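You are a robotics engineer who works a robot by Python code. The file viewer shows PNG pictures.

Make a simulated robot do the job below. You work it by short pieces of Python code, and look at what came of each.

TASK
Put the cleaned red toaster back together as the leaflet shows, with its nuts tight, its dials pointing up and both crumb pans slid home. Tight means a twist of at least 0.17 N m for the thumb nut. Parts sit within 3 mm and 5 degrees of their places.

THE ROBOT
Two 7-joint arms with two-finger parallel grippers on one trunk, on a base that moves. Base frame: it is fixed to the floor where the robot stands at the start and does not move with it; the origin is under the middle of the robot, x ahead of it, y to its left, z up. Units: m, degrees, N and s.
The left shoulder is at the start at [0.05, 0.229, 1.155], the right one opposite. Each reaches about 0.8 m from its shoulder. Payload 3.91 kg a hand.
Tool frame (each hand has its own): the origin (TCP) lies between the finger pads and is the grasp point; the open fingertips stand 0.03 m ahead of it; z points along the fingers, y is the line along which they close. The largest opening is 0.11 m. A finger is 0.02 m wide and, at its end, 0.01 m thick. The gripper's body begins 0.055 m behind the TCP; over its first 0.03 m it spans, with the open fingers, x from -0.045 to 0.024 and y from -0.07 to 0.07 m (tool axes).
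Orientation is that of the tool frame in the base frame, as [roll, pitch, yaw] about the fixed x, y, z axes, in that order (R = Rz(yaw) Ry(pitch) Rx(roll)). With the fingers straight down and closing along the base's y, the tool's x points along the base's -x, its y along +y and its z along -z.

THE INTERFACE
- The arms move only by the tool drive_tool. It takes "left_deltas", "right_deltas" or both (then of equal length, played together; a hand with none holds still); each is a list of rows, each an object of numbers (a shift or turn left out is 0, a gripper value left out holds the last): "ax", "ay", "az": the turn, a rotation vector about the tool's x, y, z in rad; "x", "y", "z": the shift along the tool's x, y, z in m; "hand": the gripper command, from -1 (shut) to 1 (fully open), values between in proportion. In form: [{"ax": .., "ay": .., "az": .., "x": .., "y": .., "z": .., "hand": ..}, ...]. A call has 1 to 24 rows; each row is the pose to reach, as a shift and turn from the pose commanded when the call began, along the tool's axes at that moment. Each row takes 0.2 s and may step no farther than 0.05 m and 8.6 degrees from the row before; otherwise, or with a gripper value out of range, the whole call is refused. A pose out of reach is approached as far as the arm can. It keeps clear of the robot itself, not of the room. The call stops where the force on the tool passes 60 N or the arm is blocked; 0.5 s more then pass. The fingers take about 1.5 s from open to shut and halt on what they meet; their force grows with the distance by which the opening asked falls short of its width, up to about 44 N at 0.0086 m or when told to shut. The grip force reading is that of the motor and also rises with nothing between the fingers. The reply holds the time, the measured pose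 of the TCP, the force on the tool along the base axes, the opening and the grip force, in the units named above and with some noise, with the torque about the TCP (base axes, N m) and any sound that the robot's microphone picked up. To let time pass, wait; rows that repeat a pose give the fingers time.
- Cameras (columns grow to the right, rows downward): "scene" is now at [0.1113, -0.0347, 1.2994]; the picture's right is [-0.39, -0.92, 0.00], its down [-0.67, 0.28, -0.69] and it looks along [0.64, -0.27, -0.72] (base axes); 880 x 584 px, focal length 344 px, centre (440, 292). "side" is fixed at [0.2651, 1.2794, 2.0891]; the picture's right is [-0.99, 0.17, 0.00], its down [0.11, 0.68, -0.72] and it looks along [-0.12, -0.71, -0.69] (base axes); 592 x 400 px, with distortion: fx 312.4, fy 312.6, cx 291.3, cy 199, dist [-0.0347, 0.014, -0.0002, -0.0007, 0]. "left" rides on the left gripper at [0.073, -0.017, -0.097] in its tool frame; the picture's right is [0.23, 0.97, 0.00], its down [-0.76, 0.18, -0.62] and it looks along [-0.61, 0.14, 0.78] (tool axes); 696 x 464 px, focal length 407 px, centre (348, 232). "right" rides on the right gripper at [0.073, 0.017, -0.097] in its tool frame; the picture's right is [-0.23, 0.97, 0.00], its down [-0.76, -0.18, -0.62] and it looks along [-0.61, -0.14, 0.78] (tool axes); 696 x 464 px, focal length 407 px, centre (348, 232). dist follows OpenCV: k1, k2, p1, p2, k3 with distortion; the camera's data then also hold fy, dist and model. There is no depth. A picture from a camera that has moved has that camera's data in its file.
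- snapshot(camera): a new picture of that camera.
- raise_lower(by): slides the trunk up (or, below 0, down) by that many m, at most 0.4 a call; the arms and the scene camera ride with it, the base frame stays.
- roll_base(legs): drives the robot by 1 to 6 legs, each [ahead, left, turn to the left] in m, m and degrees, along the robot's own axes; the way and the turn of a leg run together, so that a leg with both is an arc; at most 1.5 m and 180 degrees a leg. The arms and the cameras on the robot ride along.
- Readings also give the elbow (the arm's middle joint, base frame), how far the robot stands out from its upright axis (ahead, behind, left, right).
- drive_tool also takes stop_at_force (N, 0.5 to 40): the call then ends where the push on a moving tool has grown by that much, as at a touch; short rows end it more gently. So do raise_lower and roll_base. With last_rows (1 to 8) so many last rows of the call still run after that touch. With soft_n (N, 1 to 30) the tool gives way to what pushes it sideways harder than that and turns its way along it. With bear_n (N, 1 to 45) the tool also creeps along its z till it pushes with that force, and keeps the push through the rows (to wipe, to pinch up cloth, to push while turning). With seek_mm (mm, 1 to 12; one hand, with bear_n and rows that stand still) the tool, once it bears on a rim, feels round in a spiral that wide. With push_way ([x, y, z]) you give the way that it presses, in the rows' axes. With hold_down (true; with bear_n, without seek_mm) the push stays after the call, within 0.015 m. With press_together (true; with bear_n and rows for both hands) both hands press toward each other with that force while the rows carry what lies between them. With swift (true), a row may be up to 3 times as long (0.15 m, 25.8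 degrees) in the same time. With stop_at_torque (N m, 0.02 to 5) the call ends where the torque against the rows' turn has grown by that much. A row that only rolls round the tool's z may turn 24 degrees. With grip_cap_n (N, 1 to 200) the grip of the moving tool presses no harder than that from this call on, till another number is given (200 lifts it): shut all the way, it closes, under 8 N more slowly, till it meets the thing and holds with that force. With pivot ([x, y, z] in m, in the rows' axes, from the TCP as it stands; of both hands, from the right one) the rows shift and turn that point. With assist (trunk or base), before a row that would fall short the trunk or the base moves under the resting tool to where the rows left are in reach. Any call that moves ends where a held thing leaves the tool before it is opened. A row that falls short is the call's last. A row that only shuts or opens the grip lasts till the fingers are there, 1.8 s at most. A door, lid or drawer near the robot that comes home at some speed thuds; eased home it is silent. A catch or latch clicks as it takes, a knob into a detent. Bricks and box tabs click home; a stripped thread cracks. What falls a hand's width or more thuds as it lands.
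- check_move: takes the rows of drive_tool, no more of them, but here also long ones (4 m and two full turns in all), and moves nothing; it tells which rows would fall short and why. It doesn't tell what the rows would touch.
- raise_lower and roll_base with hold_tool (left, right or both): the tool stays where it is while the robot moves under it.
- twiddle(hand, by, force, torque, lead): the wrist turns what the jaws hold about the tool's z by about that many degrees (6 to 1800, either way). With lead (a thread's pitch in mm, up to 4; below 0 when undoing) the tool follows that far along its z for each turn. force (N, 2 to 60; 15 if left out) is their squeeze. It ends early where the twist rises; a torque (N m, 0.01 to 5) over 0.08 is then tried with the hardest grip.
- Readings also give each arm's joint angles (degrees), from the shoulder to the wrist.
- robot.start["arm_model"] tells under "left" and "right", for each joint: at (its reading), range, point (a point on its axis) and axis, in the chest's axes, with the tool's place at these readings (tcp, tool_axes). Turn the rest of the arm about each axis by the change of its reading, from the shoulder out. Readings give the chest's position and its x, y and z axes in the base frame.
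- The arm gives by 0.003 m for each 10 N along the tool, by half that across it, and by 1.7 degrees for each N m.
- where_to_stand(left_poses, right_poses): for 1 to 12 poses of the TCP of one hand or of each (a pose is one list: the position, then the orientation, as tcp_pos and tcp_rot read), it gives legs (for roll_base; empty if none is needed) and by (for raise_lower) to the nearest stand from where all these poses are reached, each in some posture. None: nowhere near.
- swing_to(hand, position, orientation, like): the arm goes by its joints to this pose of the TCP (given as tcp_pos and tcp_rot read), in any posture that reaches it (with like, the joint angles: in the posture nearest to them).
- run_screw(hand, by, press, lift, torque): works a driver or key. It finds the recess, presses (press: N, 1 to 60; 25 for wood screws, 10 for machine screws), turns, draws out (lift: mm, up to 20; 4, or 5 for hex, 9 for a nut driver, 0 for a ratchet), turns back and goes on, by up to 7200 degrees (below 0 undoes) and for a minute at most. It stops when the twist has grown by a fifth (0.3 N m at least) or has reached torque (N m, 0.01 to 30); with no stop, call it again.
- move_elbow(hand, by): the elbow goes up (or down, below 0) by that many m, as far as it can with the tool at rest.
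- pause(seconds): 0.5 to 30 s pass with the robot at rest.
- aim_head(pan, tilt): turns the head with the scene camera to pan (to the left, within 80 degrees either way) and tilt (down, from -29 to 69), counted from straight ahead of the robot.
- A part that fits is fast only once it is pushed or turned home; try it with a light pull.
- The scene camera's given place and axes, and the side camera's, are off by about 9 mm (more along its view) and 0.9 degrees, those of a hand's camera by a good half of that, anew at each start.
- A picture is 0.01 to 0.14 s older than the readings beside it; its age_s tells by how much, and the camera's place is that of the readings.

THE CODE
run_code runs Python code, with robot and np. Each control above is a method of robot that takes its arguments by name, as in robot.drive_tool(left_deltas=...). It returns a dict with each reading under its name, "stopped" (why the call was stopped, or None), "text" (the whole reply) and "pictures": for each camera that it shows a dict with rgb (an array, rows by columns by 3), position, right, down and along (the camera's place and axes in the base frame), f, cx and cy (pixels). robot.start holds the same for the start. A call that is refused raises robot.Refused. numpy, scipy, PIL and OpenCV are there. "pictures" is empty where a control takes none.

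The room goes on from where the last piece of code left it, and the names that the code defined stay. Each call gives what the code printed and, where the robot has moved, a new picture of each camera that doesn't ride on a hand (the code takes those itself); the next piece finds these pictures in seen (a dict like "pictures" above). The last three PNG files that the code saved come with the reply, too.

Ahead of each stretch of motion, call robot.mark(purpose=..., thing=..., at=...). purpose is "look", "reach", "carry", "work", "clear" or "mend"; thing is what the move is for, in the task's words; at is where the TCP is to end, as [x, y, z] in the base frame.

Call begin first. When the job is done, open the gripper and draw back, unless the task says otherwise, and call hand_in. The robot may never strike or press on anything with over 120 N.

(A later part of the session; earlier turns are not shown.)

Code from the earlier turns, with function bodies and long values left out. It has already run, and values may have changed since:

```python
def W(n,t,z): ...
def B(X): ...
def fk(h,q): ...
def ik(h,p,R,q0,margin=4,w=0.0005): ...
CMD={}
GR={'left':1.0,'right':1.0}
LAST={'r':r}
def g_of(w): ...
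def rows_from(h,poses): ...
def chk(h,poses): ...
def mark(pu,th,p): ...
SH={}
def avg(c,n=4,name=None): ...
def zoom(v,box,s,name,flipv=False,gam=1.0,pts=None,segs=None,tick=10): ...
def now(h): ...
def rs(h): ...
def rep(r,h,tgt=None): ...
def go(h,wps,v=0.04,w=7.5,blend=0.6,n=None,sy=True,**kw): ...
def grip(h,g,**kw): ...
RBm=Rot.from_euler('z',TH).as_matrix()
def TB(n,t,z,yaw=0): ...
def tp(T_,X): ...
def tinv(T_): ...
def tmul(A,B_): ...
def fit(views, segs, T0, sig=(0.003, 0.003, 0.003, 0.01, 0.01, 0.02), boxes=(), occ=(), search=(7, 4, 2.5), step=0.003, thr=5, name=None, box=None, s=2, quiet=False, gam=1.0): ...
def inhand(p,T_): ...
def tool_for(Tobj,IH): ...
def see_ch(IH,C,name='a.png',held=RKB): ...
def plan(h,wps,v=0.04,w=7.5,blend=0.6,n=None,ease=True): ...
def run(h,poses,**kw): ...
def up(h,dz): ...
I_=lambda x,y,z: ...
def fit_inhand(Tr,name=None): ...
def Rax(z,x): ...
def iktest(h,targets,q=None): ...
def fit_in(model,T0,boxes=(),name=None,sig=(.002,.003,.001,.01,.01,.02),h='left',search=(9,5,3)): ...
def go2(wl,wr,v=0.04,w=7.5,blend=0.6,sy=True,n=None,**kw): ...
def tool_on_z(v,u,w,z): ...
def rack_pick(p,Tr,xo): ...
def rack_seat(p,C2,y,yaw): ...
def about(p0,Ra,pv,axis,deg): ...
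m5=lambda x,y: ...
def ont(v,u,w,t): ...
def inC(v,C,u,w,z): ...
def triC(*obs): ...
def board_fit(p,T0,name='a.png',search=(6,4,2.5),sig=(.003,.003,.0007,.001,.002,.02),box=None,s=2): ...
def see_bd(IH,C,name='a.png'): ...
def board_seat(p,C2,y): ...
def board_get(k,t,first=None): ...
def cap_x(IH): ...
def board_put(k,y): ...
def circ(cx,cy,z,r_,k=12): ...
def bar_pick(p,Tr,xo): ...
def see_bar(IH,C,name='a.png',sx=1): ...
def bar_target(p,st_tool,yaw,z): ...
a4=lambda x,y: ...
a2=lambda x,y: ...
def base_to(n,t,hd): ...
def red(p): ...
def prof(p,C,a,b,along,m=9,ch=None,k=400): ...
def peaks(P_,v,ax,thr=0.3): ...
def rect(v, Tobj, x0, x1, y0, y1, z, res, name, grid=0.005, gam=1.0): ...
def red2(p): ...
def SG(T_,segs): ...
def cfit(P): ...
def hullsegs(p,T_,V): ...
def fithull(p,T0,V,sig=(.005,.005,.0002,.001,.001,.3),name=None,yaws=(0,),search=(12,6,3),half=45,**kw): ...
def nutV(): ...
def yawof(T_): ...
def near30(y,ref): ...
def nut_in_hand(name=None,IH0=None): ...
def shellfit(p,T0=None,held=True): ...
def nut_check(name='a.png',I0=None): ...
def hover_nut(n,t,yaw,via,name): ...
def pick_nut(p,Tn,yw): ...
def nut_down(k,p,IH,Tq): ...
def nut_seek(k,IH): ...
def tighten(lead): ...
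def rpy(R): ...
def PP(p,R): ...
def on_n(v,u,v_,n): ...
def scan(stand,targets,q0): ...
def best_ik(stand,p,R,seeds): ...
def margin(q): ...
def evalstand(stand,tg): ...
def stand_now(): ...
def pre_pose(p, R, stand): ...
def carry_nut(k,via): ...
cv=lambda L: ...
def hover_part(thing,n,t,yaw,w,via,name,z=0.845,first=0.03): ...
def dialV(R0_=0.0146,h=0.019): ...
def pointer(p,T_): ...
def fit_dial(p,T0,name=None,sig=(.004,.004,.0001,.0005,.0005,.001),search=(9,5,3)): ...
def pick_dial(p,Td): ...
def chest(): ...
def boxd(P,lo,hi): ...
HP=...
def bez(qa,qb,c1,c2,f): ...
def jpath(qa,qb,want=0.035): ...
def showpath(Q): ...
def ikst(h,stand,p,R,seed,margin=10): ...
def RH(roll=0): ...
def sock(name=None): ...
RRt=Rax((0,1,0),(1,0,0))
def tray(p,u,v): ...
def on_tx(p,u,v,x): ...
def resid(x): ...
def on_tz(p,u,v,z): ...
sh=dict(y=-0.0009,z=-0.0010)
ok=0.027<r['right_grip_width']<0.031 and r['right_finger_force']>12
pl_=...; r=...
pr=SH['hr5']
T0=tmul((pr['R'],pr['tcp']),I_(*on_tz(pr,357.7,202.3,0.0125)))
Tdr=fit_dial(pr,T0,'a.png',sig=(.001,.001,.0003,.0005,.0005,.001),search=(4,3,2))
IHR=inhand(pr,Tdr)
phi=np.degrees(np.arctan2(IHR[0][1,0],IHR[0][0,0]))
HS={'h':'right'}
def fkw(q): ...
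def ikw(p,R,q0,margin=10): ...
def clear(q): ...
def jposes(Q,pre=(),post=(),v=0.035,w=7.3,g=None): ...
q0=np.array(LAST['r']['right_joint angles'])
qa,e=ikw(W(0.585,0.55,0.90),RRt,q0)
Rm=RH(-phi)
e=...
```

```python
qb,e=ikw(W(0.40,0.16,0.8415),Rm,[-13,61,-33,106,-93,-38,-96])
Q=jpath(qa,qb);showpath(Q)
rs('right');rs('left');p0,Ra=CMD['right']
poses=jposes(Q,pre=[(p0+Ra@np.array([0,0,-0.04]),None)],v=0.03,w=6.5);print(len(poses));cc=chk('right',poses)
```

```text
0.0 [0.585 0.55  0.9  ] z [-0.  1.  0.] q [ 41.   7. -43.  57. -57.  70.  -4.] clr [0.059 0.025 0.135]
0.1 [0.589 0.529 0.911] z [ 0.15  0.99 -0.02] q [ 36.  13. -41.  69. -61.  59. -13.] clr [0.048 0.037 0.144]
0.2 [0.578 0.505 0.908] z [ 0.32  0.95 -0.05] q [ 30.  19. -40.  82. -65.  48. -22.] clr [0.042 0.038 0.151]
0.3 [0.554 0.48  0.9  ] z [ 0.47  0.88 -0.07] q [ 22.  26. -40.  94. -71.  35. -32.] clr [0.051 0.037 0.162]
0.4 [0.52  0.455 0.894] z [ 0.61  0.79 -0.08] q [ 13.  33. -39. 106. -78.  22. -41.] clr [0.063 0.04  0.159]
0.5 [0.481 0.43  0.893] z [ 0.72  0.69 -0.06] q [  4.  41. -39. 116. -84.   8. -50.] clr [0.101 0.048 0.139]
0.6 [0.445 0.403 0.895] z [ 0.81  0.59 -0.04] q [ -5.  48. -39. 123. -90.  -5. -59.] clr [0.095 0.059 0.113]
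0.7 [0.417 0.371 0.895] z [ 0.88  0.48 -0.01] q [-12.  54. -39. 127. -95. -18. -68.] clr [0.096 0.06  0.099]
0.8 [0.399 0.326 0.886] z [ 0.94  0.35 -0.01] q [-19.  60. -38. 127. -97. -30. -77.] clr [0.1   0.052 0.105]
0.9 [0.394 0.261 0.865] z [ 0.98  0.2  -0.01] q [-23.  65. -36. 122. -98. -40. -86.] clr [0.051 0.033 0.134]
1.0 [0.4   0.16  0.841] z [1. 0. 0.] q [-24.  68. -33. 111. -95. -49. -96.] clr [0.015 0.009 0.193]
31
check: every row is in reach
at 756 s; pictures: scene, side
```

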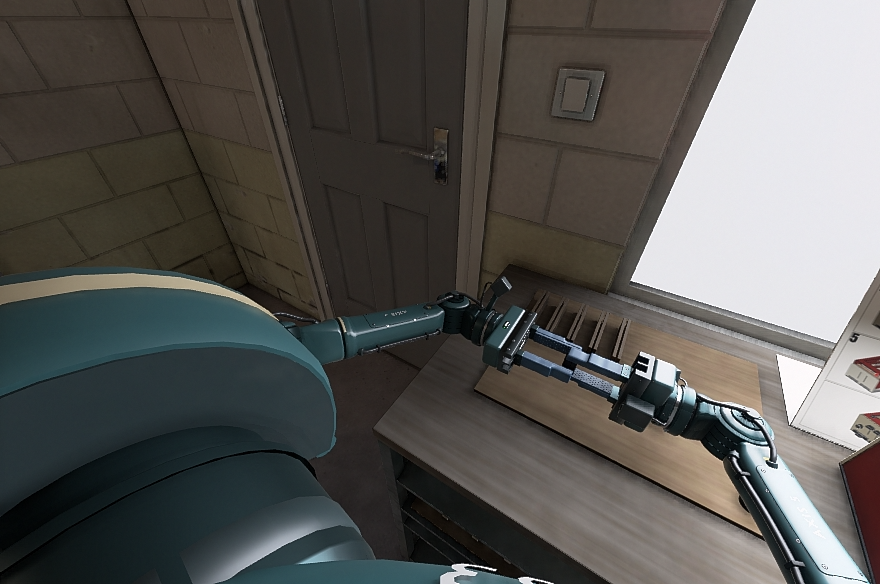

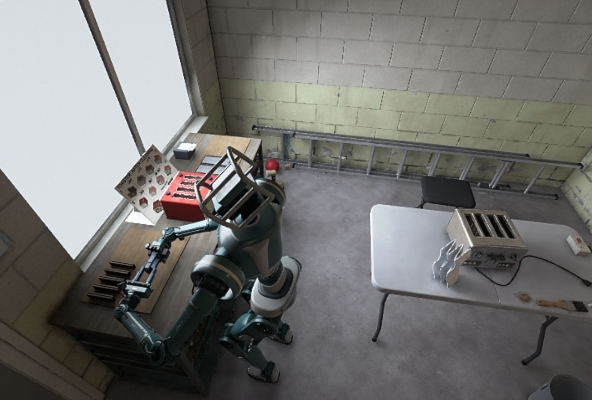

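```python
def run2(pl,pr,**kw):
    m=max(len(pl),len(pr));pl=pl+[pl[-1]]*(m-len(pl));pr=pr+[pr[-1]]*(m-len(pr))
    r=robot.drive_tool(left_deltas=rows_from('left',pl),right_deltas=rows_from('right',pr),**kw);LAST['r']=r
    for h,ps_ in(('left',pl),('right',pr)):
        GR[h]=ps_[-1][2];CMD[h]=(ps_[-1][0],ps_[-1][1]);p_,R_=rep(r,h,ps_[-1][0])
        if r['stopped']: CMD[h]=(p_,R_)
    return r
pl0,Rl0=CMD['left']
pl=plan('left',[(pl0+Rl0@np.array([0,0,-0.035]),None),(W(0.44,0.76,1.04),None)],v=0.03);c1=chk('left',pl)
def dial_r(name=None):
    q=avg('right',3,'g');T_=fit_dial(q,tmul((q['R'],q['tcp']),IHR),name,sig=(.001,.001,.001,.0005,.0005,.001),search=(5,3,2));I=inhand(q,T_);print('in hand',I[1],round(np.degrees(np.arctan2(I[0][1,0],I[0][0,0])),1));return q,I
if 'every row' in c1['text']:
    mark('carry','dial',W(0.455,0.16,0.8415))
    r=run2(pl,poses[:13])
    q,I=dial_r()
    if not r['stopped'] and abs(I[1][2]-IHR[1][2])<0.002:
        r=run('right',poses[13:])
        q,I=dial_r('b.png');SH['pd2']=q;zoom(q,(0,0,696,464),2,'a.png',tick=20,gam=0.8)
```

```text
check: every row is in reach
left at [0.4396 0.7613 1.04  ] yaw,tilt,roll [118.75 -89.82  29.02] F [-0.1 -0.9 -0.1] M [-0.01  0.04  0.02] w 0.0444 gf 0.1 q [  -5  106  -33  120   22   64 -136] t 759.3 err [-0.4  1.3 -0. ]
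right at [0.5203 0.4561 0.8954] yaw,tilt,roll [151.   -61.2  -80.69] F [0.7 1.1 0.9] M [-0.01  0.01  0.01] w 0.0285 gf 21.0 q [  8  28 -32 106 -84  29 -38] t 759.3 err [-0.6  0.6  1.5]
hull [0.5272 0.4671 0.893 ] rx,ry,yaw [ 85.53   0.38 -37.21] 1.31
pointer axis 0.6 centroid -1.8 0.007
in hand [-0.0017 -0.0003  0.0131] 61.3
right at [0.3987 0.1594 0.843 ] yaw,tilt,roll [-90.45 -28.3   89.78] F [ 0.1 -1.   0.8] M [-0.    0.01  0.02] w 0.0285 gf 21.0 q [ -30    4   25  111  -68   31 -160] t 763.4 err [-1.3 -0.6  1.5]
hull [0.4124 0.1577 0.8417] rx,ry,yaw [ 46.35 -89.72 -46.7 ] 1.22
pointer axis 1.4 centroid -4.8 0.0065
in hand [-0.002  -0.0004  0.0138] 60.5
at 763 s; pictures: scene, side, b.png, a.png
```

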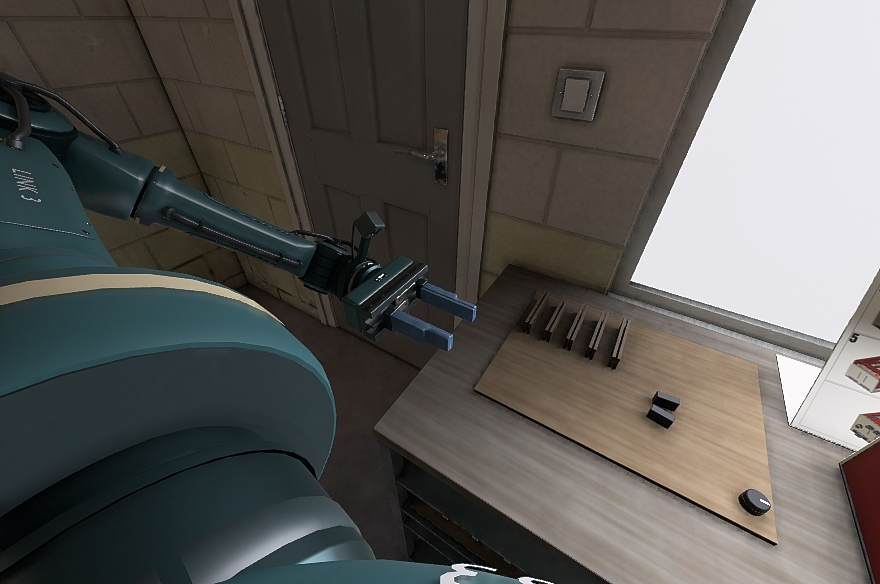

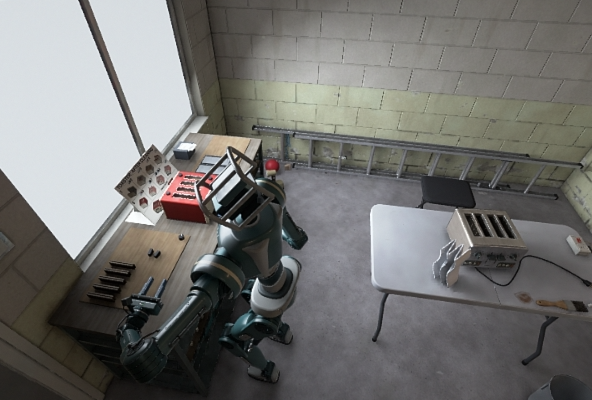

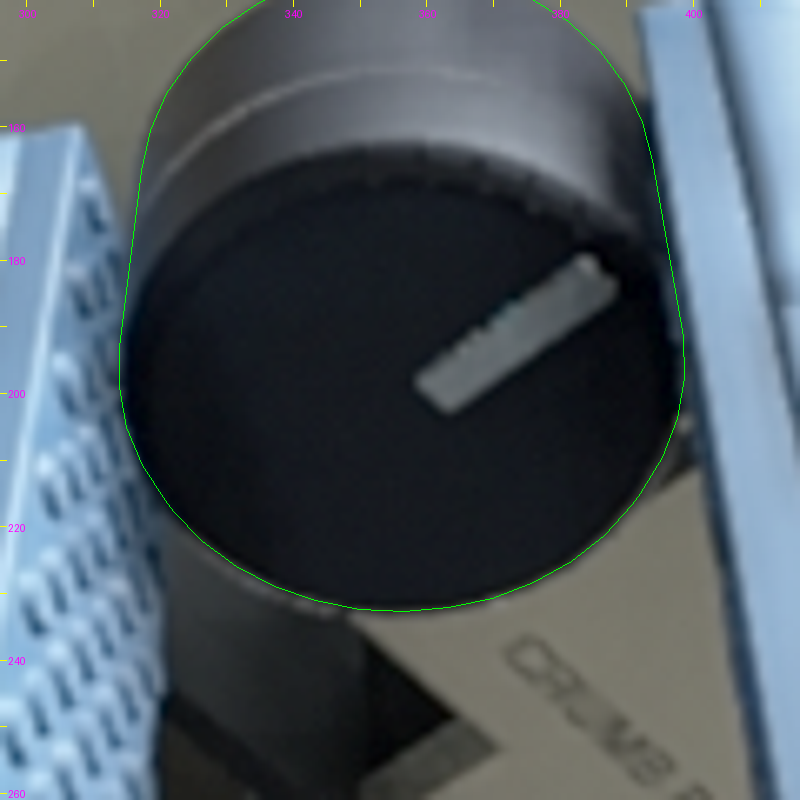

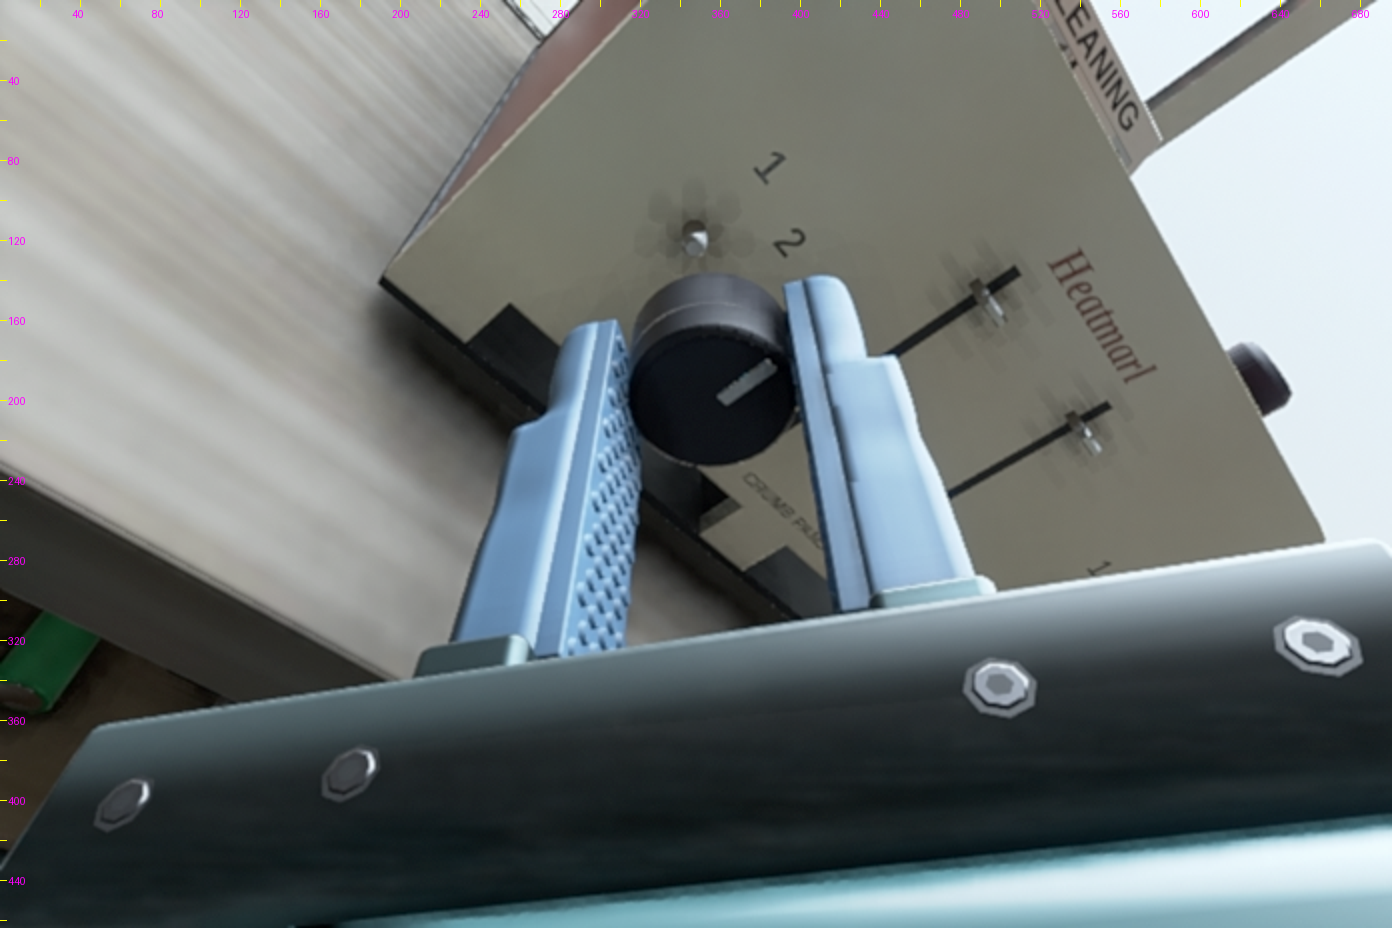

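```python
PN=TB(0.489,0.0712,0.8415,0.0)
def face(T_): # frame with x=up, y=left, z=toward the robot
    return (T_[0]@np.array([[0,0,-1],[0,1,0],[1,0,0.]]),T_[1])
a=rect('pd2',face(PN),-0.08,0.095,-0.14,0.14,0,0.0002,'a.png',gam=0.8)
zoom('pd2',(325,100,370,140),18,'b.png',tick=5,gam=0.8)
```

```text
at 763 s; pictures: a.png, b.png
```

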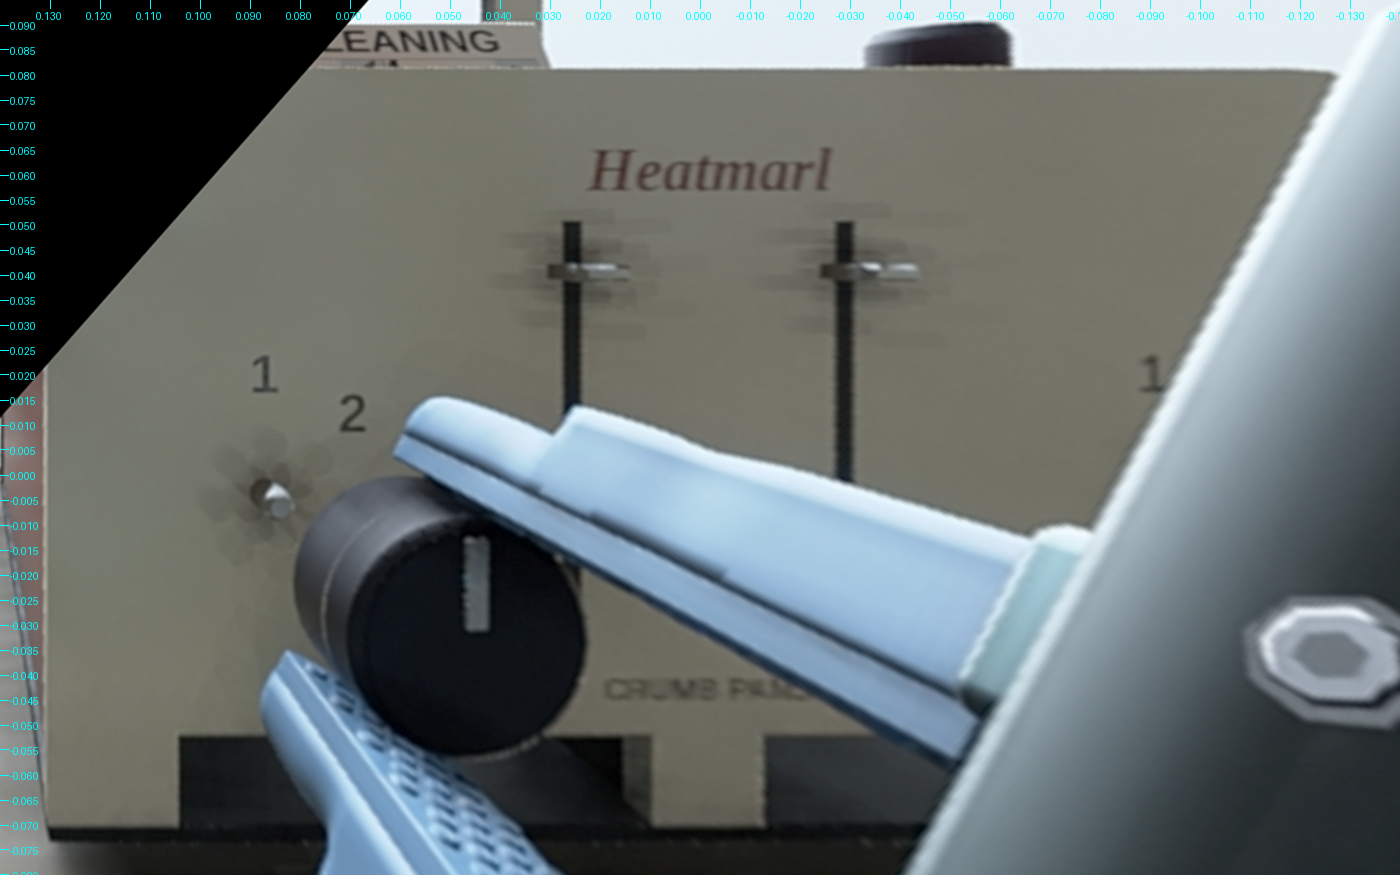

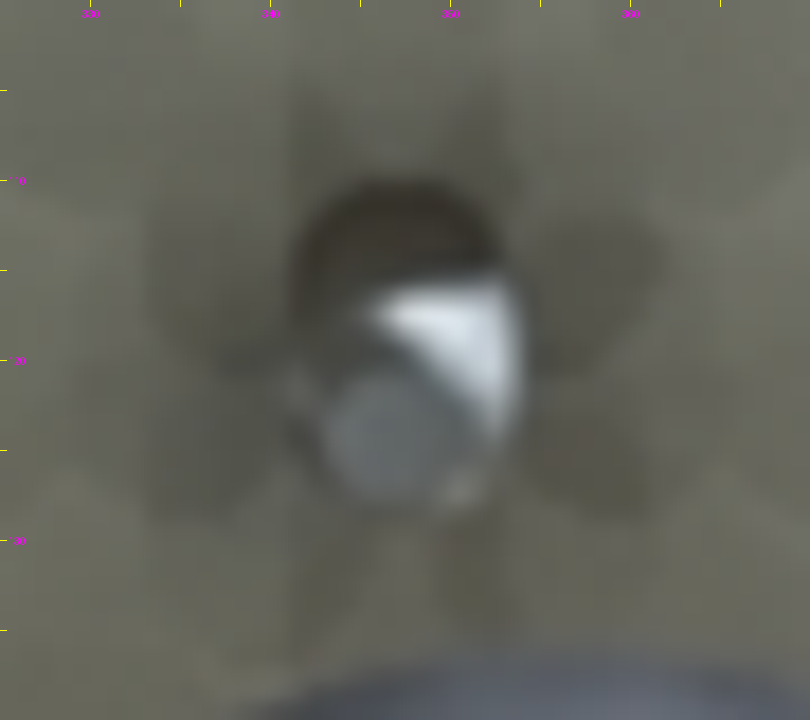

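```python
PNS=[((0,-0.118,0.0843),(0,0.118,0.0843))]
for s_ in(-1,1):
    PNS+=[((0,s_*0.131,-0.063),(0,s_*0.131,0.07)),((0,s_*0.013,-0.0478),(0,s_*0.103,-0.0478)),((0,s_*0.107,-0.0656),(0,s_*0.129,-0.0656))]
    for e_ in(-0.0017,0.0017): PNS+=[((0,s_*0.027+e_,-0.019),(0,s_*0.027+e_,0.036)),((0,s_*0.027+e_,0.049),(0,s_*0.027+e_,0.053))]
    PNS+=[((0,s_*0.027-0.001,0.054),(0,s_*0.027+0.001,0.054)),((0,s_*0.1049,-0.064),(0,s_*0.1049,-0.050)),((0,s_*0.0112,-0.064),(0,s_*0.0112,-0.050))]
PNS+=[((0,-0.009,-0.0656),(0,0.009,-0.0656))]
def panelfit(p,T0,name=None,held=(0.016,0.016),occ=()):
    oc=list(occ)+([((p['R'],p['tcp']),(-held[0],-held[1],0.01),(held[0],held[1],0.035))] if held else [])
    return fit(p,PNS,T0,sig=(.003,.003,.003,.004,.004,.008),step=0.002,search=(8,4,2.5),occ=oc,name=name,gam=0.8)
P1=panelfit(SH['pd2'],TB(0.4873,0.0708,0.8381),'a.png')
print('shaft base',inC('pd2',face(P1),347,115.5,0),'tip',inC('pd2',face(P1),347,124.5,0.0105))
IHR=(IHR[0],np.array([-0.0019,-0.0004,0.0133]))
def dial_pose(P_,y,gap):
    # dial frame: origin at the centre of its face, z out of the face, x along the pointer
    F=face(P_);return (F[0],tp(P_,np.array([[-gap-0.020,y,0]]))[0])
p=SH['pd2'];CMD['right']=(p['tcp'],p['R'])
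pt,Rt=tool_for(dial_pose(P1,0.0879,0.0145),IHR);pe,_=tool_for(dial_pose(P1,0.0879,-0.002),IHR);print(B(pt),B(pe))
cc=chk('right',plan('right',[(pt,Rt),(pe,Rt)],v=0.015))
```

```text
fit [0.4865 0.0718 0.838 ] rx,ry,yaw [-0.01 -0.03 -0.17] n 189 med px 0.17 sd [0.1  0.04 0.05]
shaft base [0.0005 0.0874 0.    ] tip [0.0006 0.0874 0.0105]
[0.4389 0.1613 0.8392] [0.4554 0.1612 0.8392]
check: every row is in reach
at 763 s; pictures: scene, side, a.png
```

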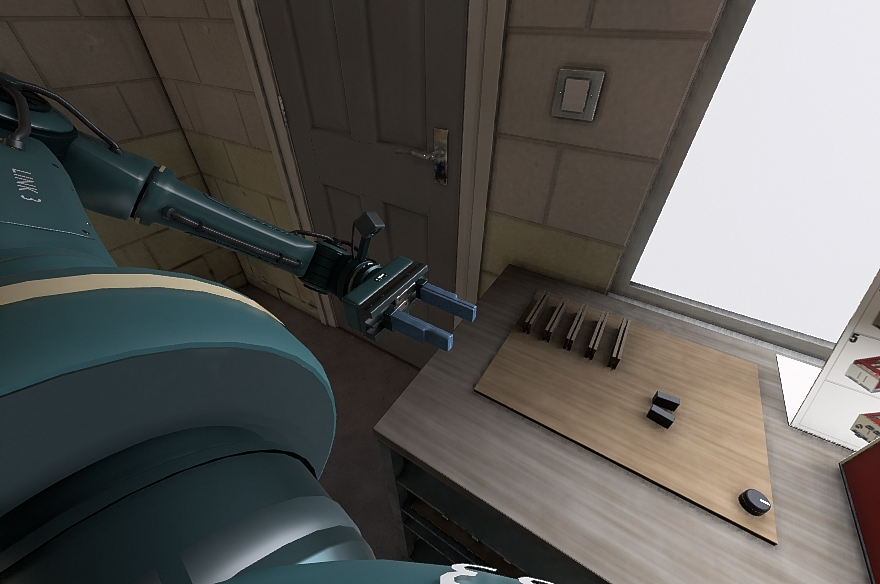

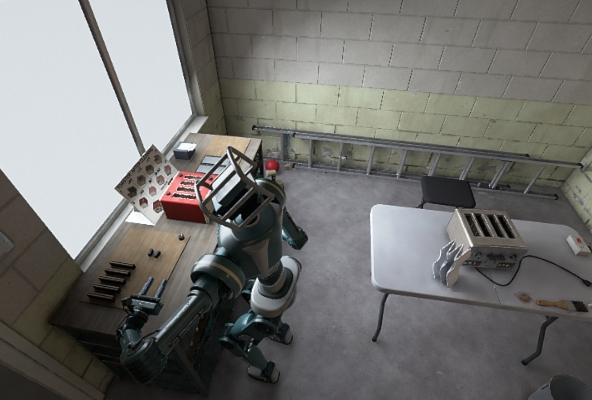

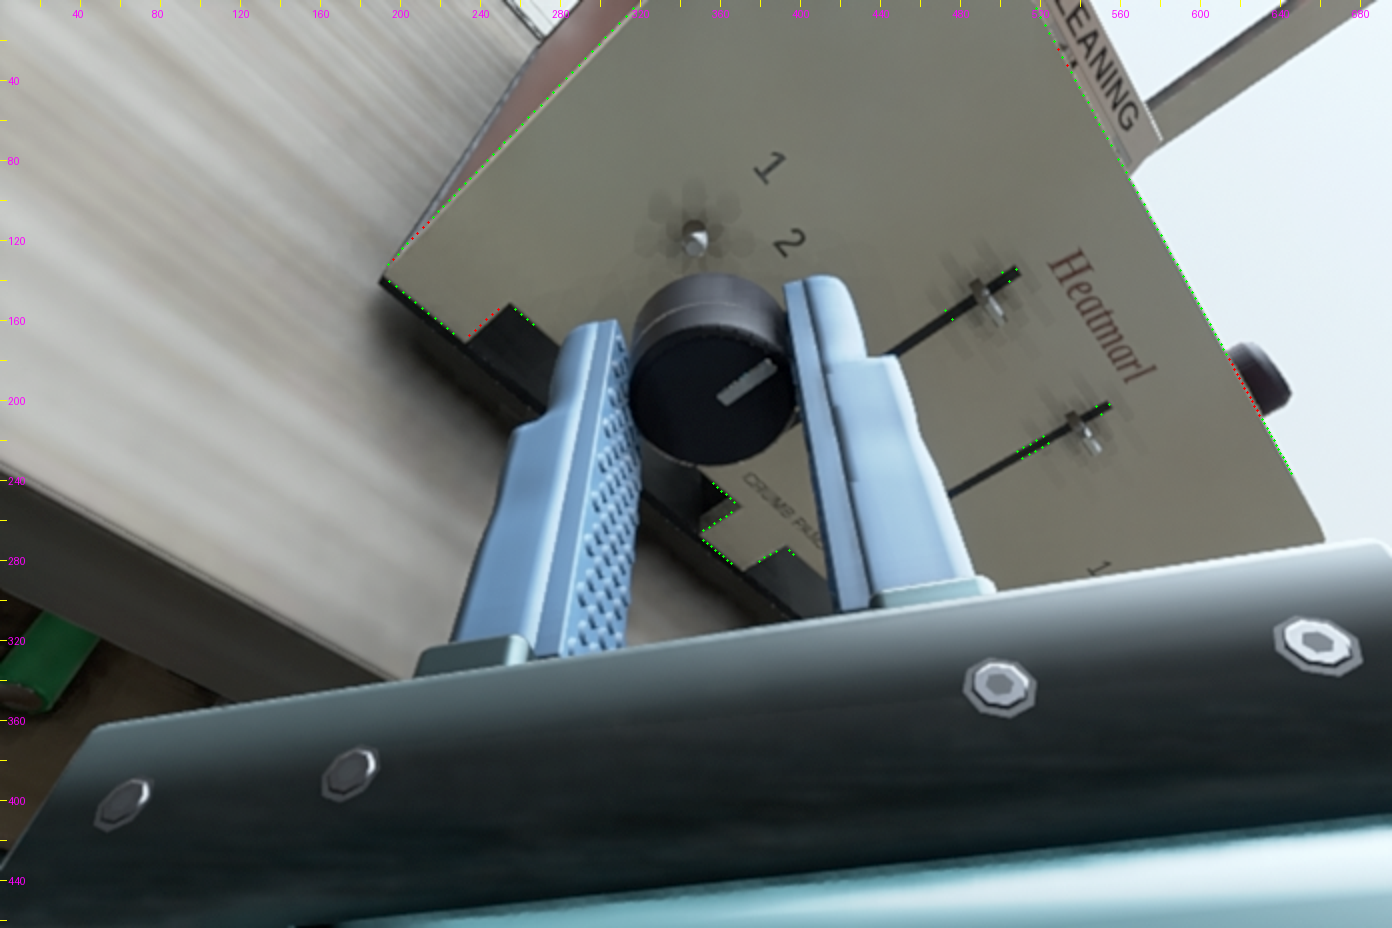

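```python
def dial_pose(P_,y,gap):
    F=face(P_);return (F[0],tp(P_,np.array([[-gap-0.020,y,0.0005]]))[0])
def dial_rel(q,P_,I):
    T_=tmul(tinv(P_),tmul((q['R'],q['tcp']),I));d=T_[0][:,0]
    print('dial gap',round(-T_[1][0]-0.020,4),'y',round(T_[1][1],4),'z',round(T_[1][2],4),'pointer deg',round(np.degrees(np.arctan2(d[1],d[2])),1))
pt,Rt=tool_for(dial_pose(P1,0.0874,0.0145),IHR)
r=go('right',[(pt,Rt)],v=0.015,sy=False,stop_at_force=3)
q=avg('right',3,'pd3');P2=panelfit(q,P1,'a.png');dial_rel(q,P2,IHR)
```

```text
right at [0.4385 0.164  0.8391] yaw,tilt,roll [-90.02 -27.88  90.11] F [ 0.9 -0.1  0.4] M [-0.04 -0.03  0.01] w 0.0285 gf 21.4 q [ -24    5   21  107  -71   28 -159] t 765.5 err [-0.4  3.2 -0.6]
fit [0.4873 0.0738 0.8379] rx,ry,yaw [ 0.04 -0.23  0.28] n 142 med px 0.12 sd [0.21 0.04 0.09]
dial gap 0.015 y 0.0888 z 0.0001 pointer deg 0.3
at 766 s; pictures: scene, side, a.png
```

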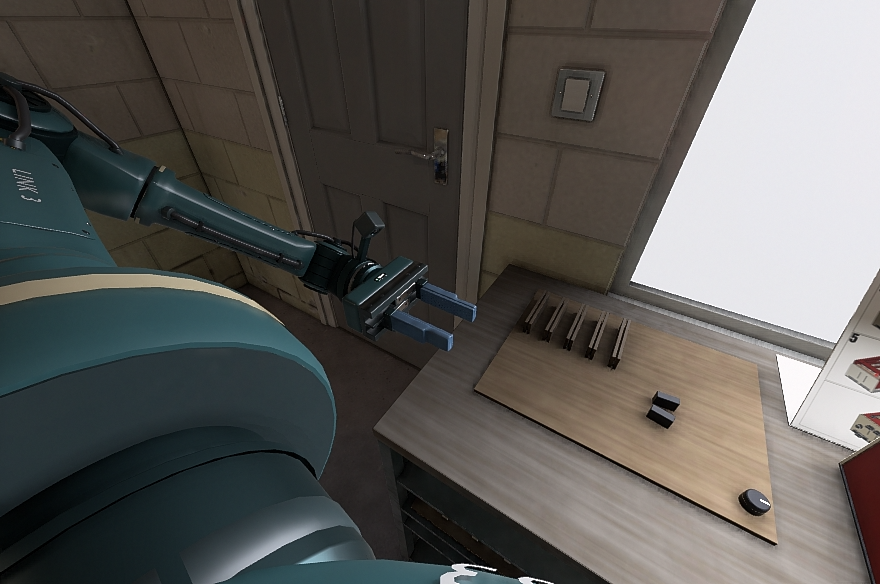

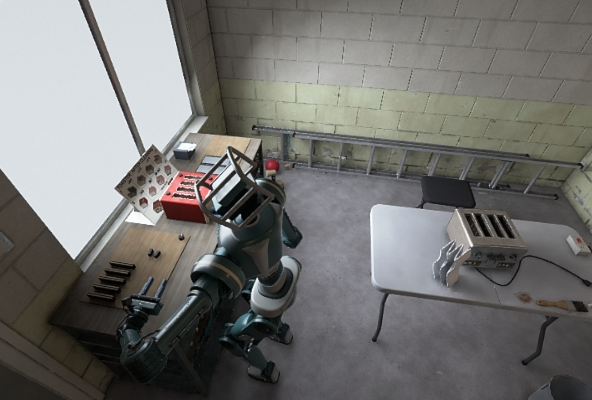

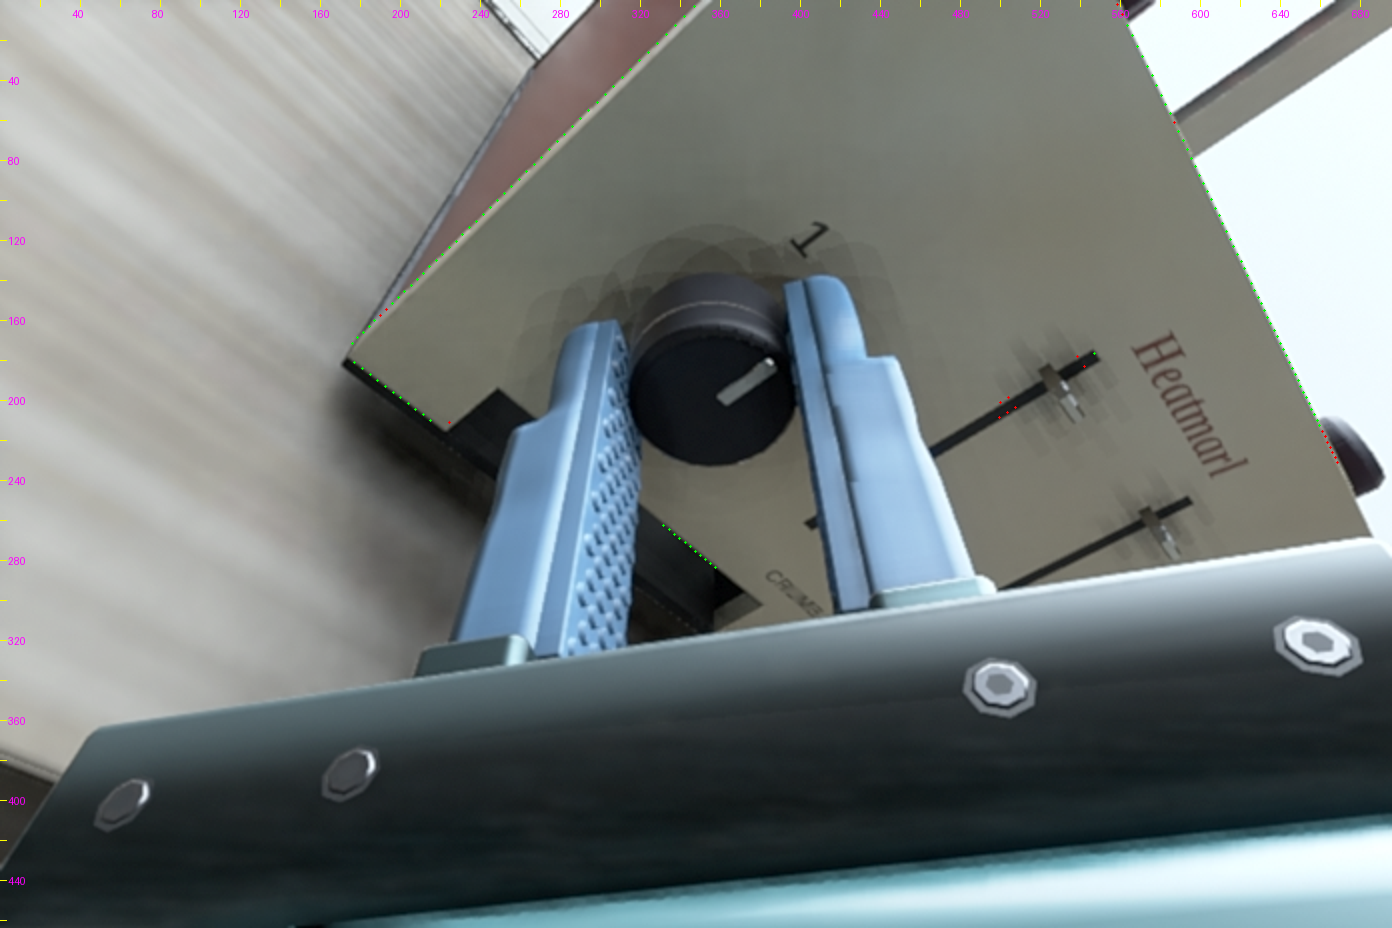

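```python
mark('work','dial',W(0.454,0.16,0.839))
CMD['right']=(q['tcp'],q['R'])
wps=[tool_for(dial_pose(P2,0.0874,g_),IHR) for g_ in(0.0125,0.0)]
r=go('right',wps,v=0.003,sy=False,stop_at_force=4,blend=0.2)
q,I=dial_r();P3=panelfit(q,P2,'a.png');dial_rel(q,P3,IHR)
```

```text
right at [0.453  0.1599 0.8397] yaw,tilt,roll [-89.56 -28.09  90.16] F [-1.1 -0.3 -2.6] M [0.01 0.09 0.02] w 0.0285 gf 22.0 q [ -21    7   20  106  -72   27 -158] t 767.2 err [-0.6 -2.7  0.1]
hull [0.4666 0.1584 0.8384] rx,ry,yaw [-173.88  -89.86  174.24] 1.08
pointer axis 1.3 centroid -4.7 0.0067
in hand [-0.002  -0.0004  0.0136] 60.6
fit [0.487  0.0719 0.8376] rx,ry,yaw [ 0.06 -0.33  0.02] n 128 med px 0.1 sd [0.24 0.04 0.07]
dial gap 0.0007 y 0.0866 z 0.0009 pointer deg 0.1
at 767 s; pictures: scene, side, a.png
```

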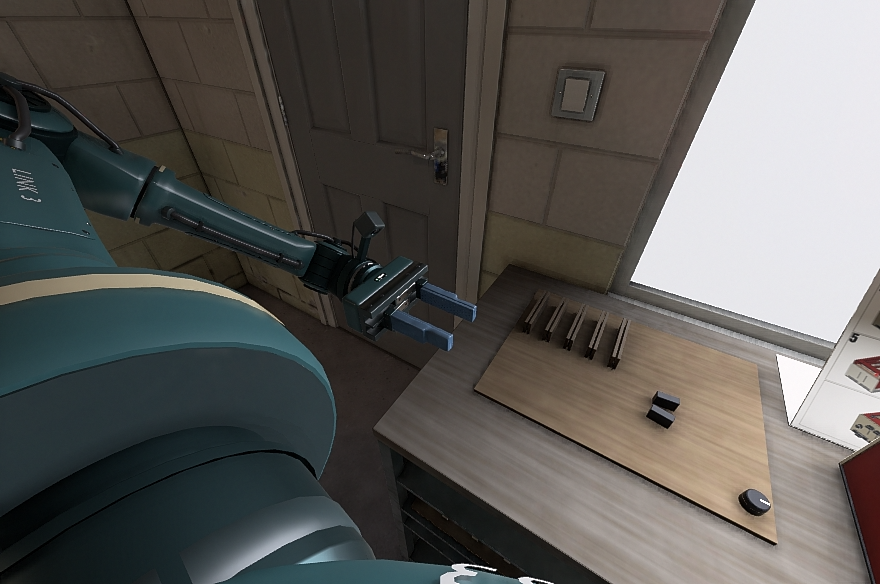

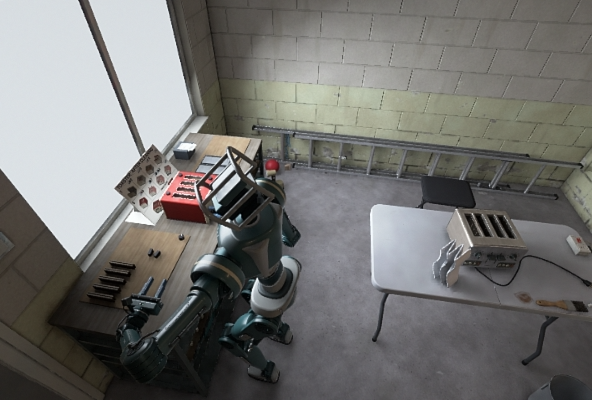

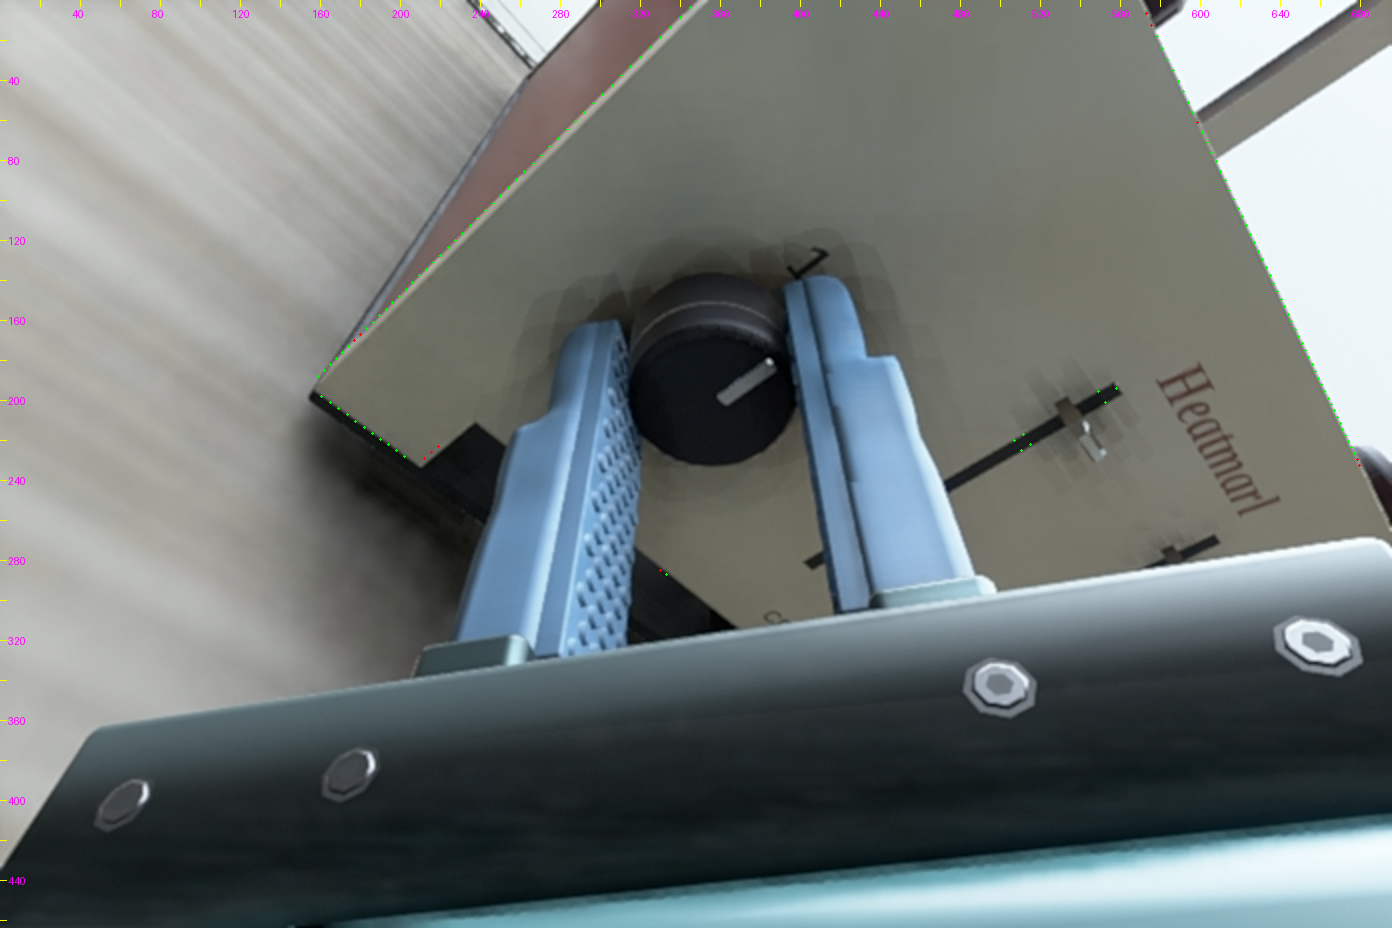

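```python
r=robot.drive_tool(right_deltas=[dict(z=0.001*i) for i in range(1,7)],stop_at_force=9);LAST['r']=r;rep(r,'right')
q,I=dial_r();P3=panelfit(q,P3,'a.png');dial_rel(q,P3,I)
```

```text
right at [0.4544 0.1614 0.8394] yaw,tilt,roll [-89.58 -28.07  89.96] F [-0.8  0.1 -0.8] M [ 0.02  0.06 -0.02] w 0.0285 gf 21.2 q [ -21    7   20  105  -72   27 -157] t 769.1 
  > heard: snap
  > stopped in row 6 (right hand): the force on the tool changed by as much as was asked; the commanded pose now lies on the row's line, as far along as the tool got
hull [0.4683 0.1597 0.838 ] rx,ry,yaw [-40.34 -89.96  40.78] 1.19
pointer axis 1.6 centroid -4.2 0.0069
in hand [-0.0022 -0.0004  0.0139] 60.3
fit [0.4864 0.0734 0.8377] rx,ry,yaw [ 0.06 -0.34  0.09] n 125 med px 0.09 sd [0.23 0.04 0.07]
dial gap -0.002 y 0.0864 z 0.0003 pointer deg 1.6
at 769 s; pictures: scene, side, a.png
```

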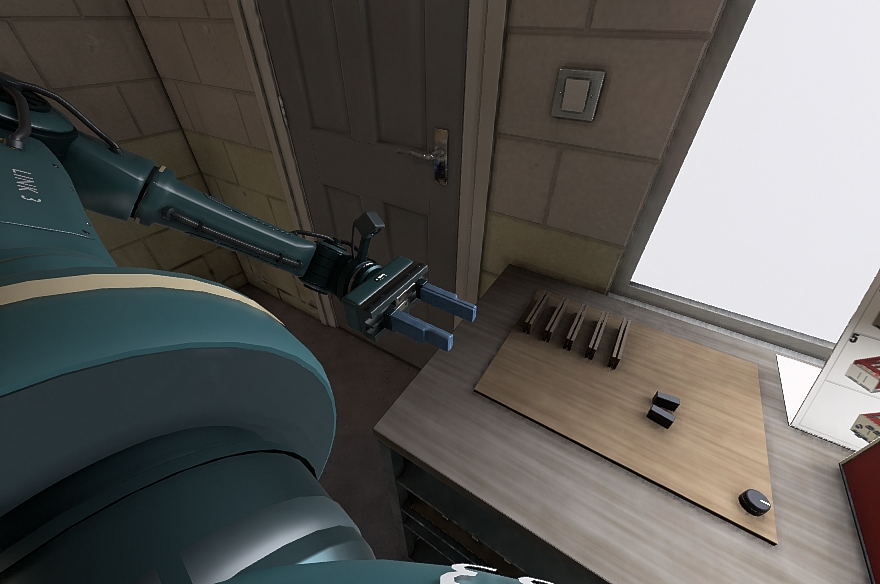

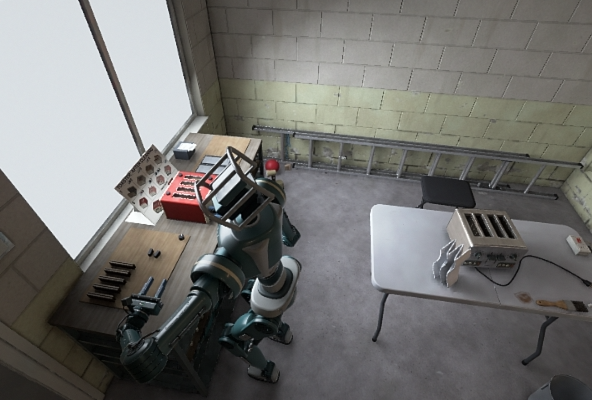

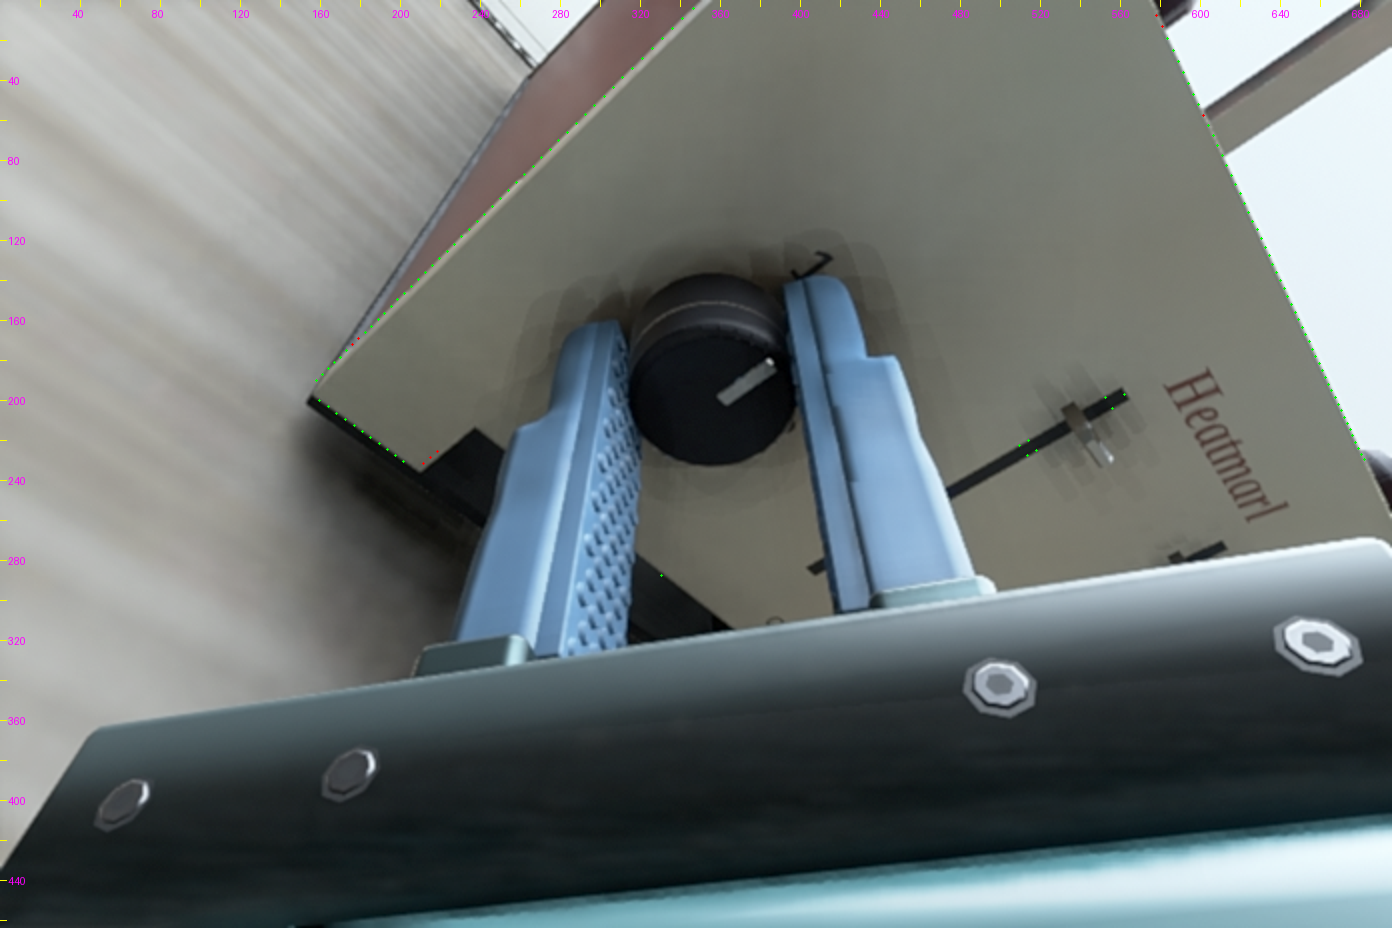

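```python
r=LAST['r'];print(r['clock'],r['right_grip_width'],B(now('right')[0]))
assert abs(r['clock']-769.1)<0.6
def pull_test(h='right',f=3):
    p0,R0_=now(h)
    r=robot.drive_tool(**{h+'_deltas':[dict(z=-0.0007*i) for i in range(1,7)]},stop_at_force=f);LAST['r']=r;rep(r,h)
    d=R0_.T@(now(h)[0]-p0);print('moved',d);return bool(r['stopped'])
print(pull_test())
q,I=dial_r();P3=panelfit(q,P3,'a.png');dial_rel(q,P3,I)
```

```text
769.1 0.0285 [0.4544 0.1614 0.8394]
right at [0.4544 0.1614 0.8394] yaw,tilt,roll [-89.58 -28.08  89.98] F [ 0.4 -0.1 -0.8] M [0.02 0.09 0.  ] w 0.0285 gf 21.1 q [ -21    7   20  105  -72   27 -157] t 770.1 
  > stopped in row 2 (right hand): the force on the tool changed by as much as was asked; the commanded pose now lies on the row's line, as far along as the tool got
moved [0. 0. 0.]
True
hull [0.4683 0.1597 0.838 ] rx,ry,yaw [-37.5  -89.98  37.93] 1.17
pointer axis 1.6 centroid -4.2 0.0068
in hand [-0.0022 -0.0005  0.0139] 60.3
fit [0.4864 0.0733 0.8377] rx,ry,yaw [ 0.05 -0.35  0.09] n 125 med px 0.1 sd [0.23 0.04 0.07]
dial gap -0.002 y 0.0864 z 0.0003 pointer deg 1.7
at 770 s; pictures: scene, side, a.png
```

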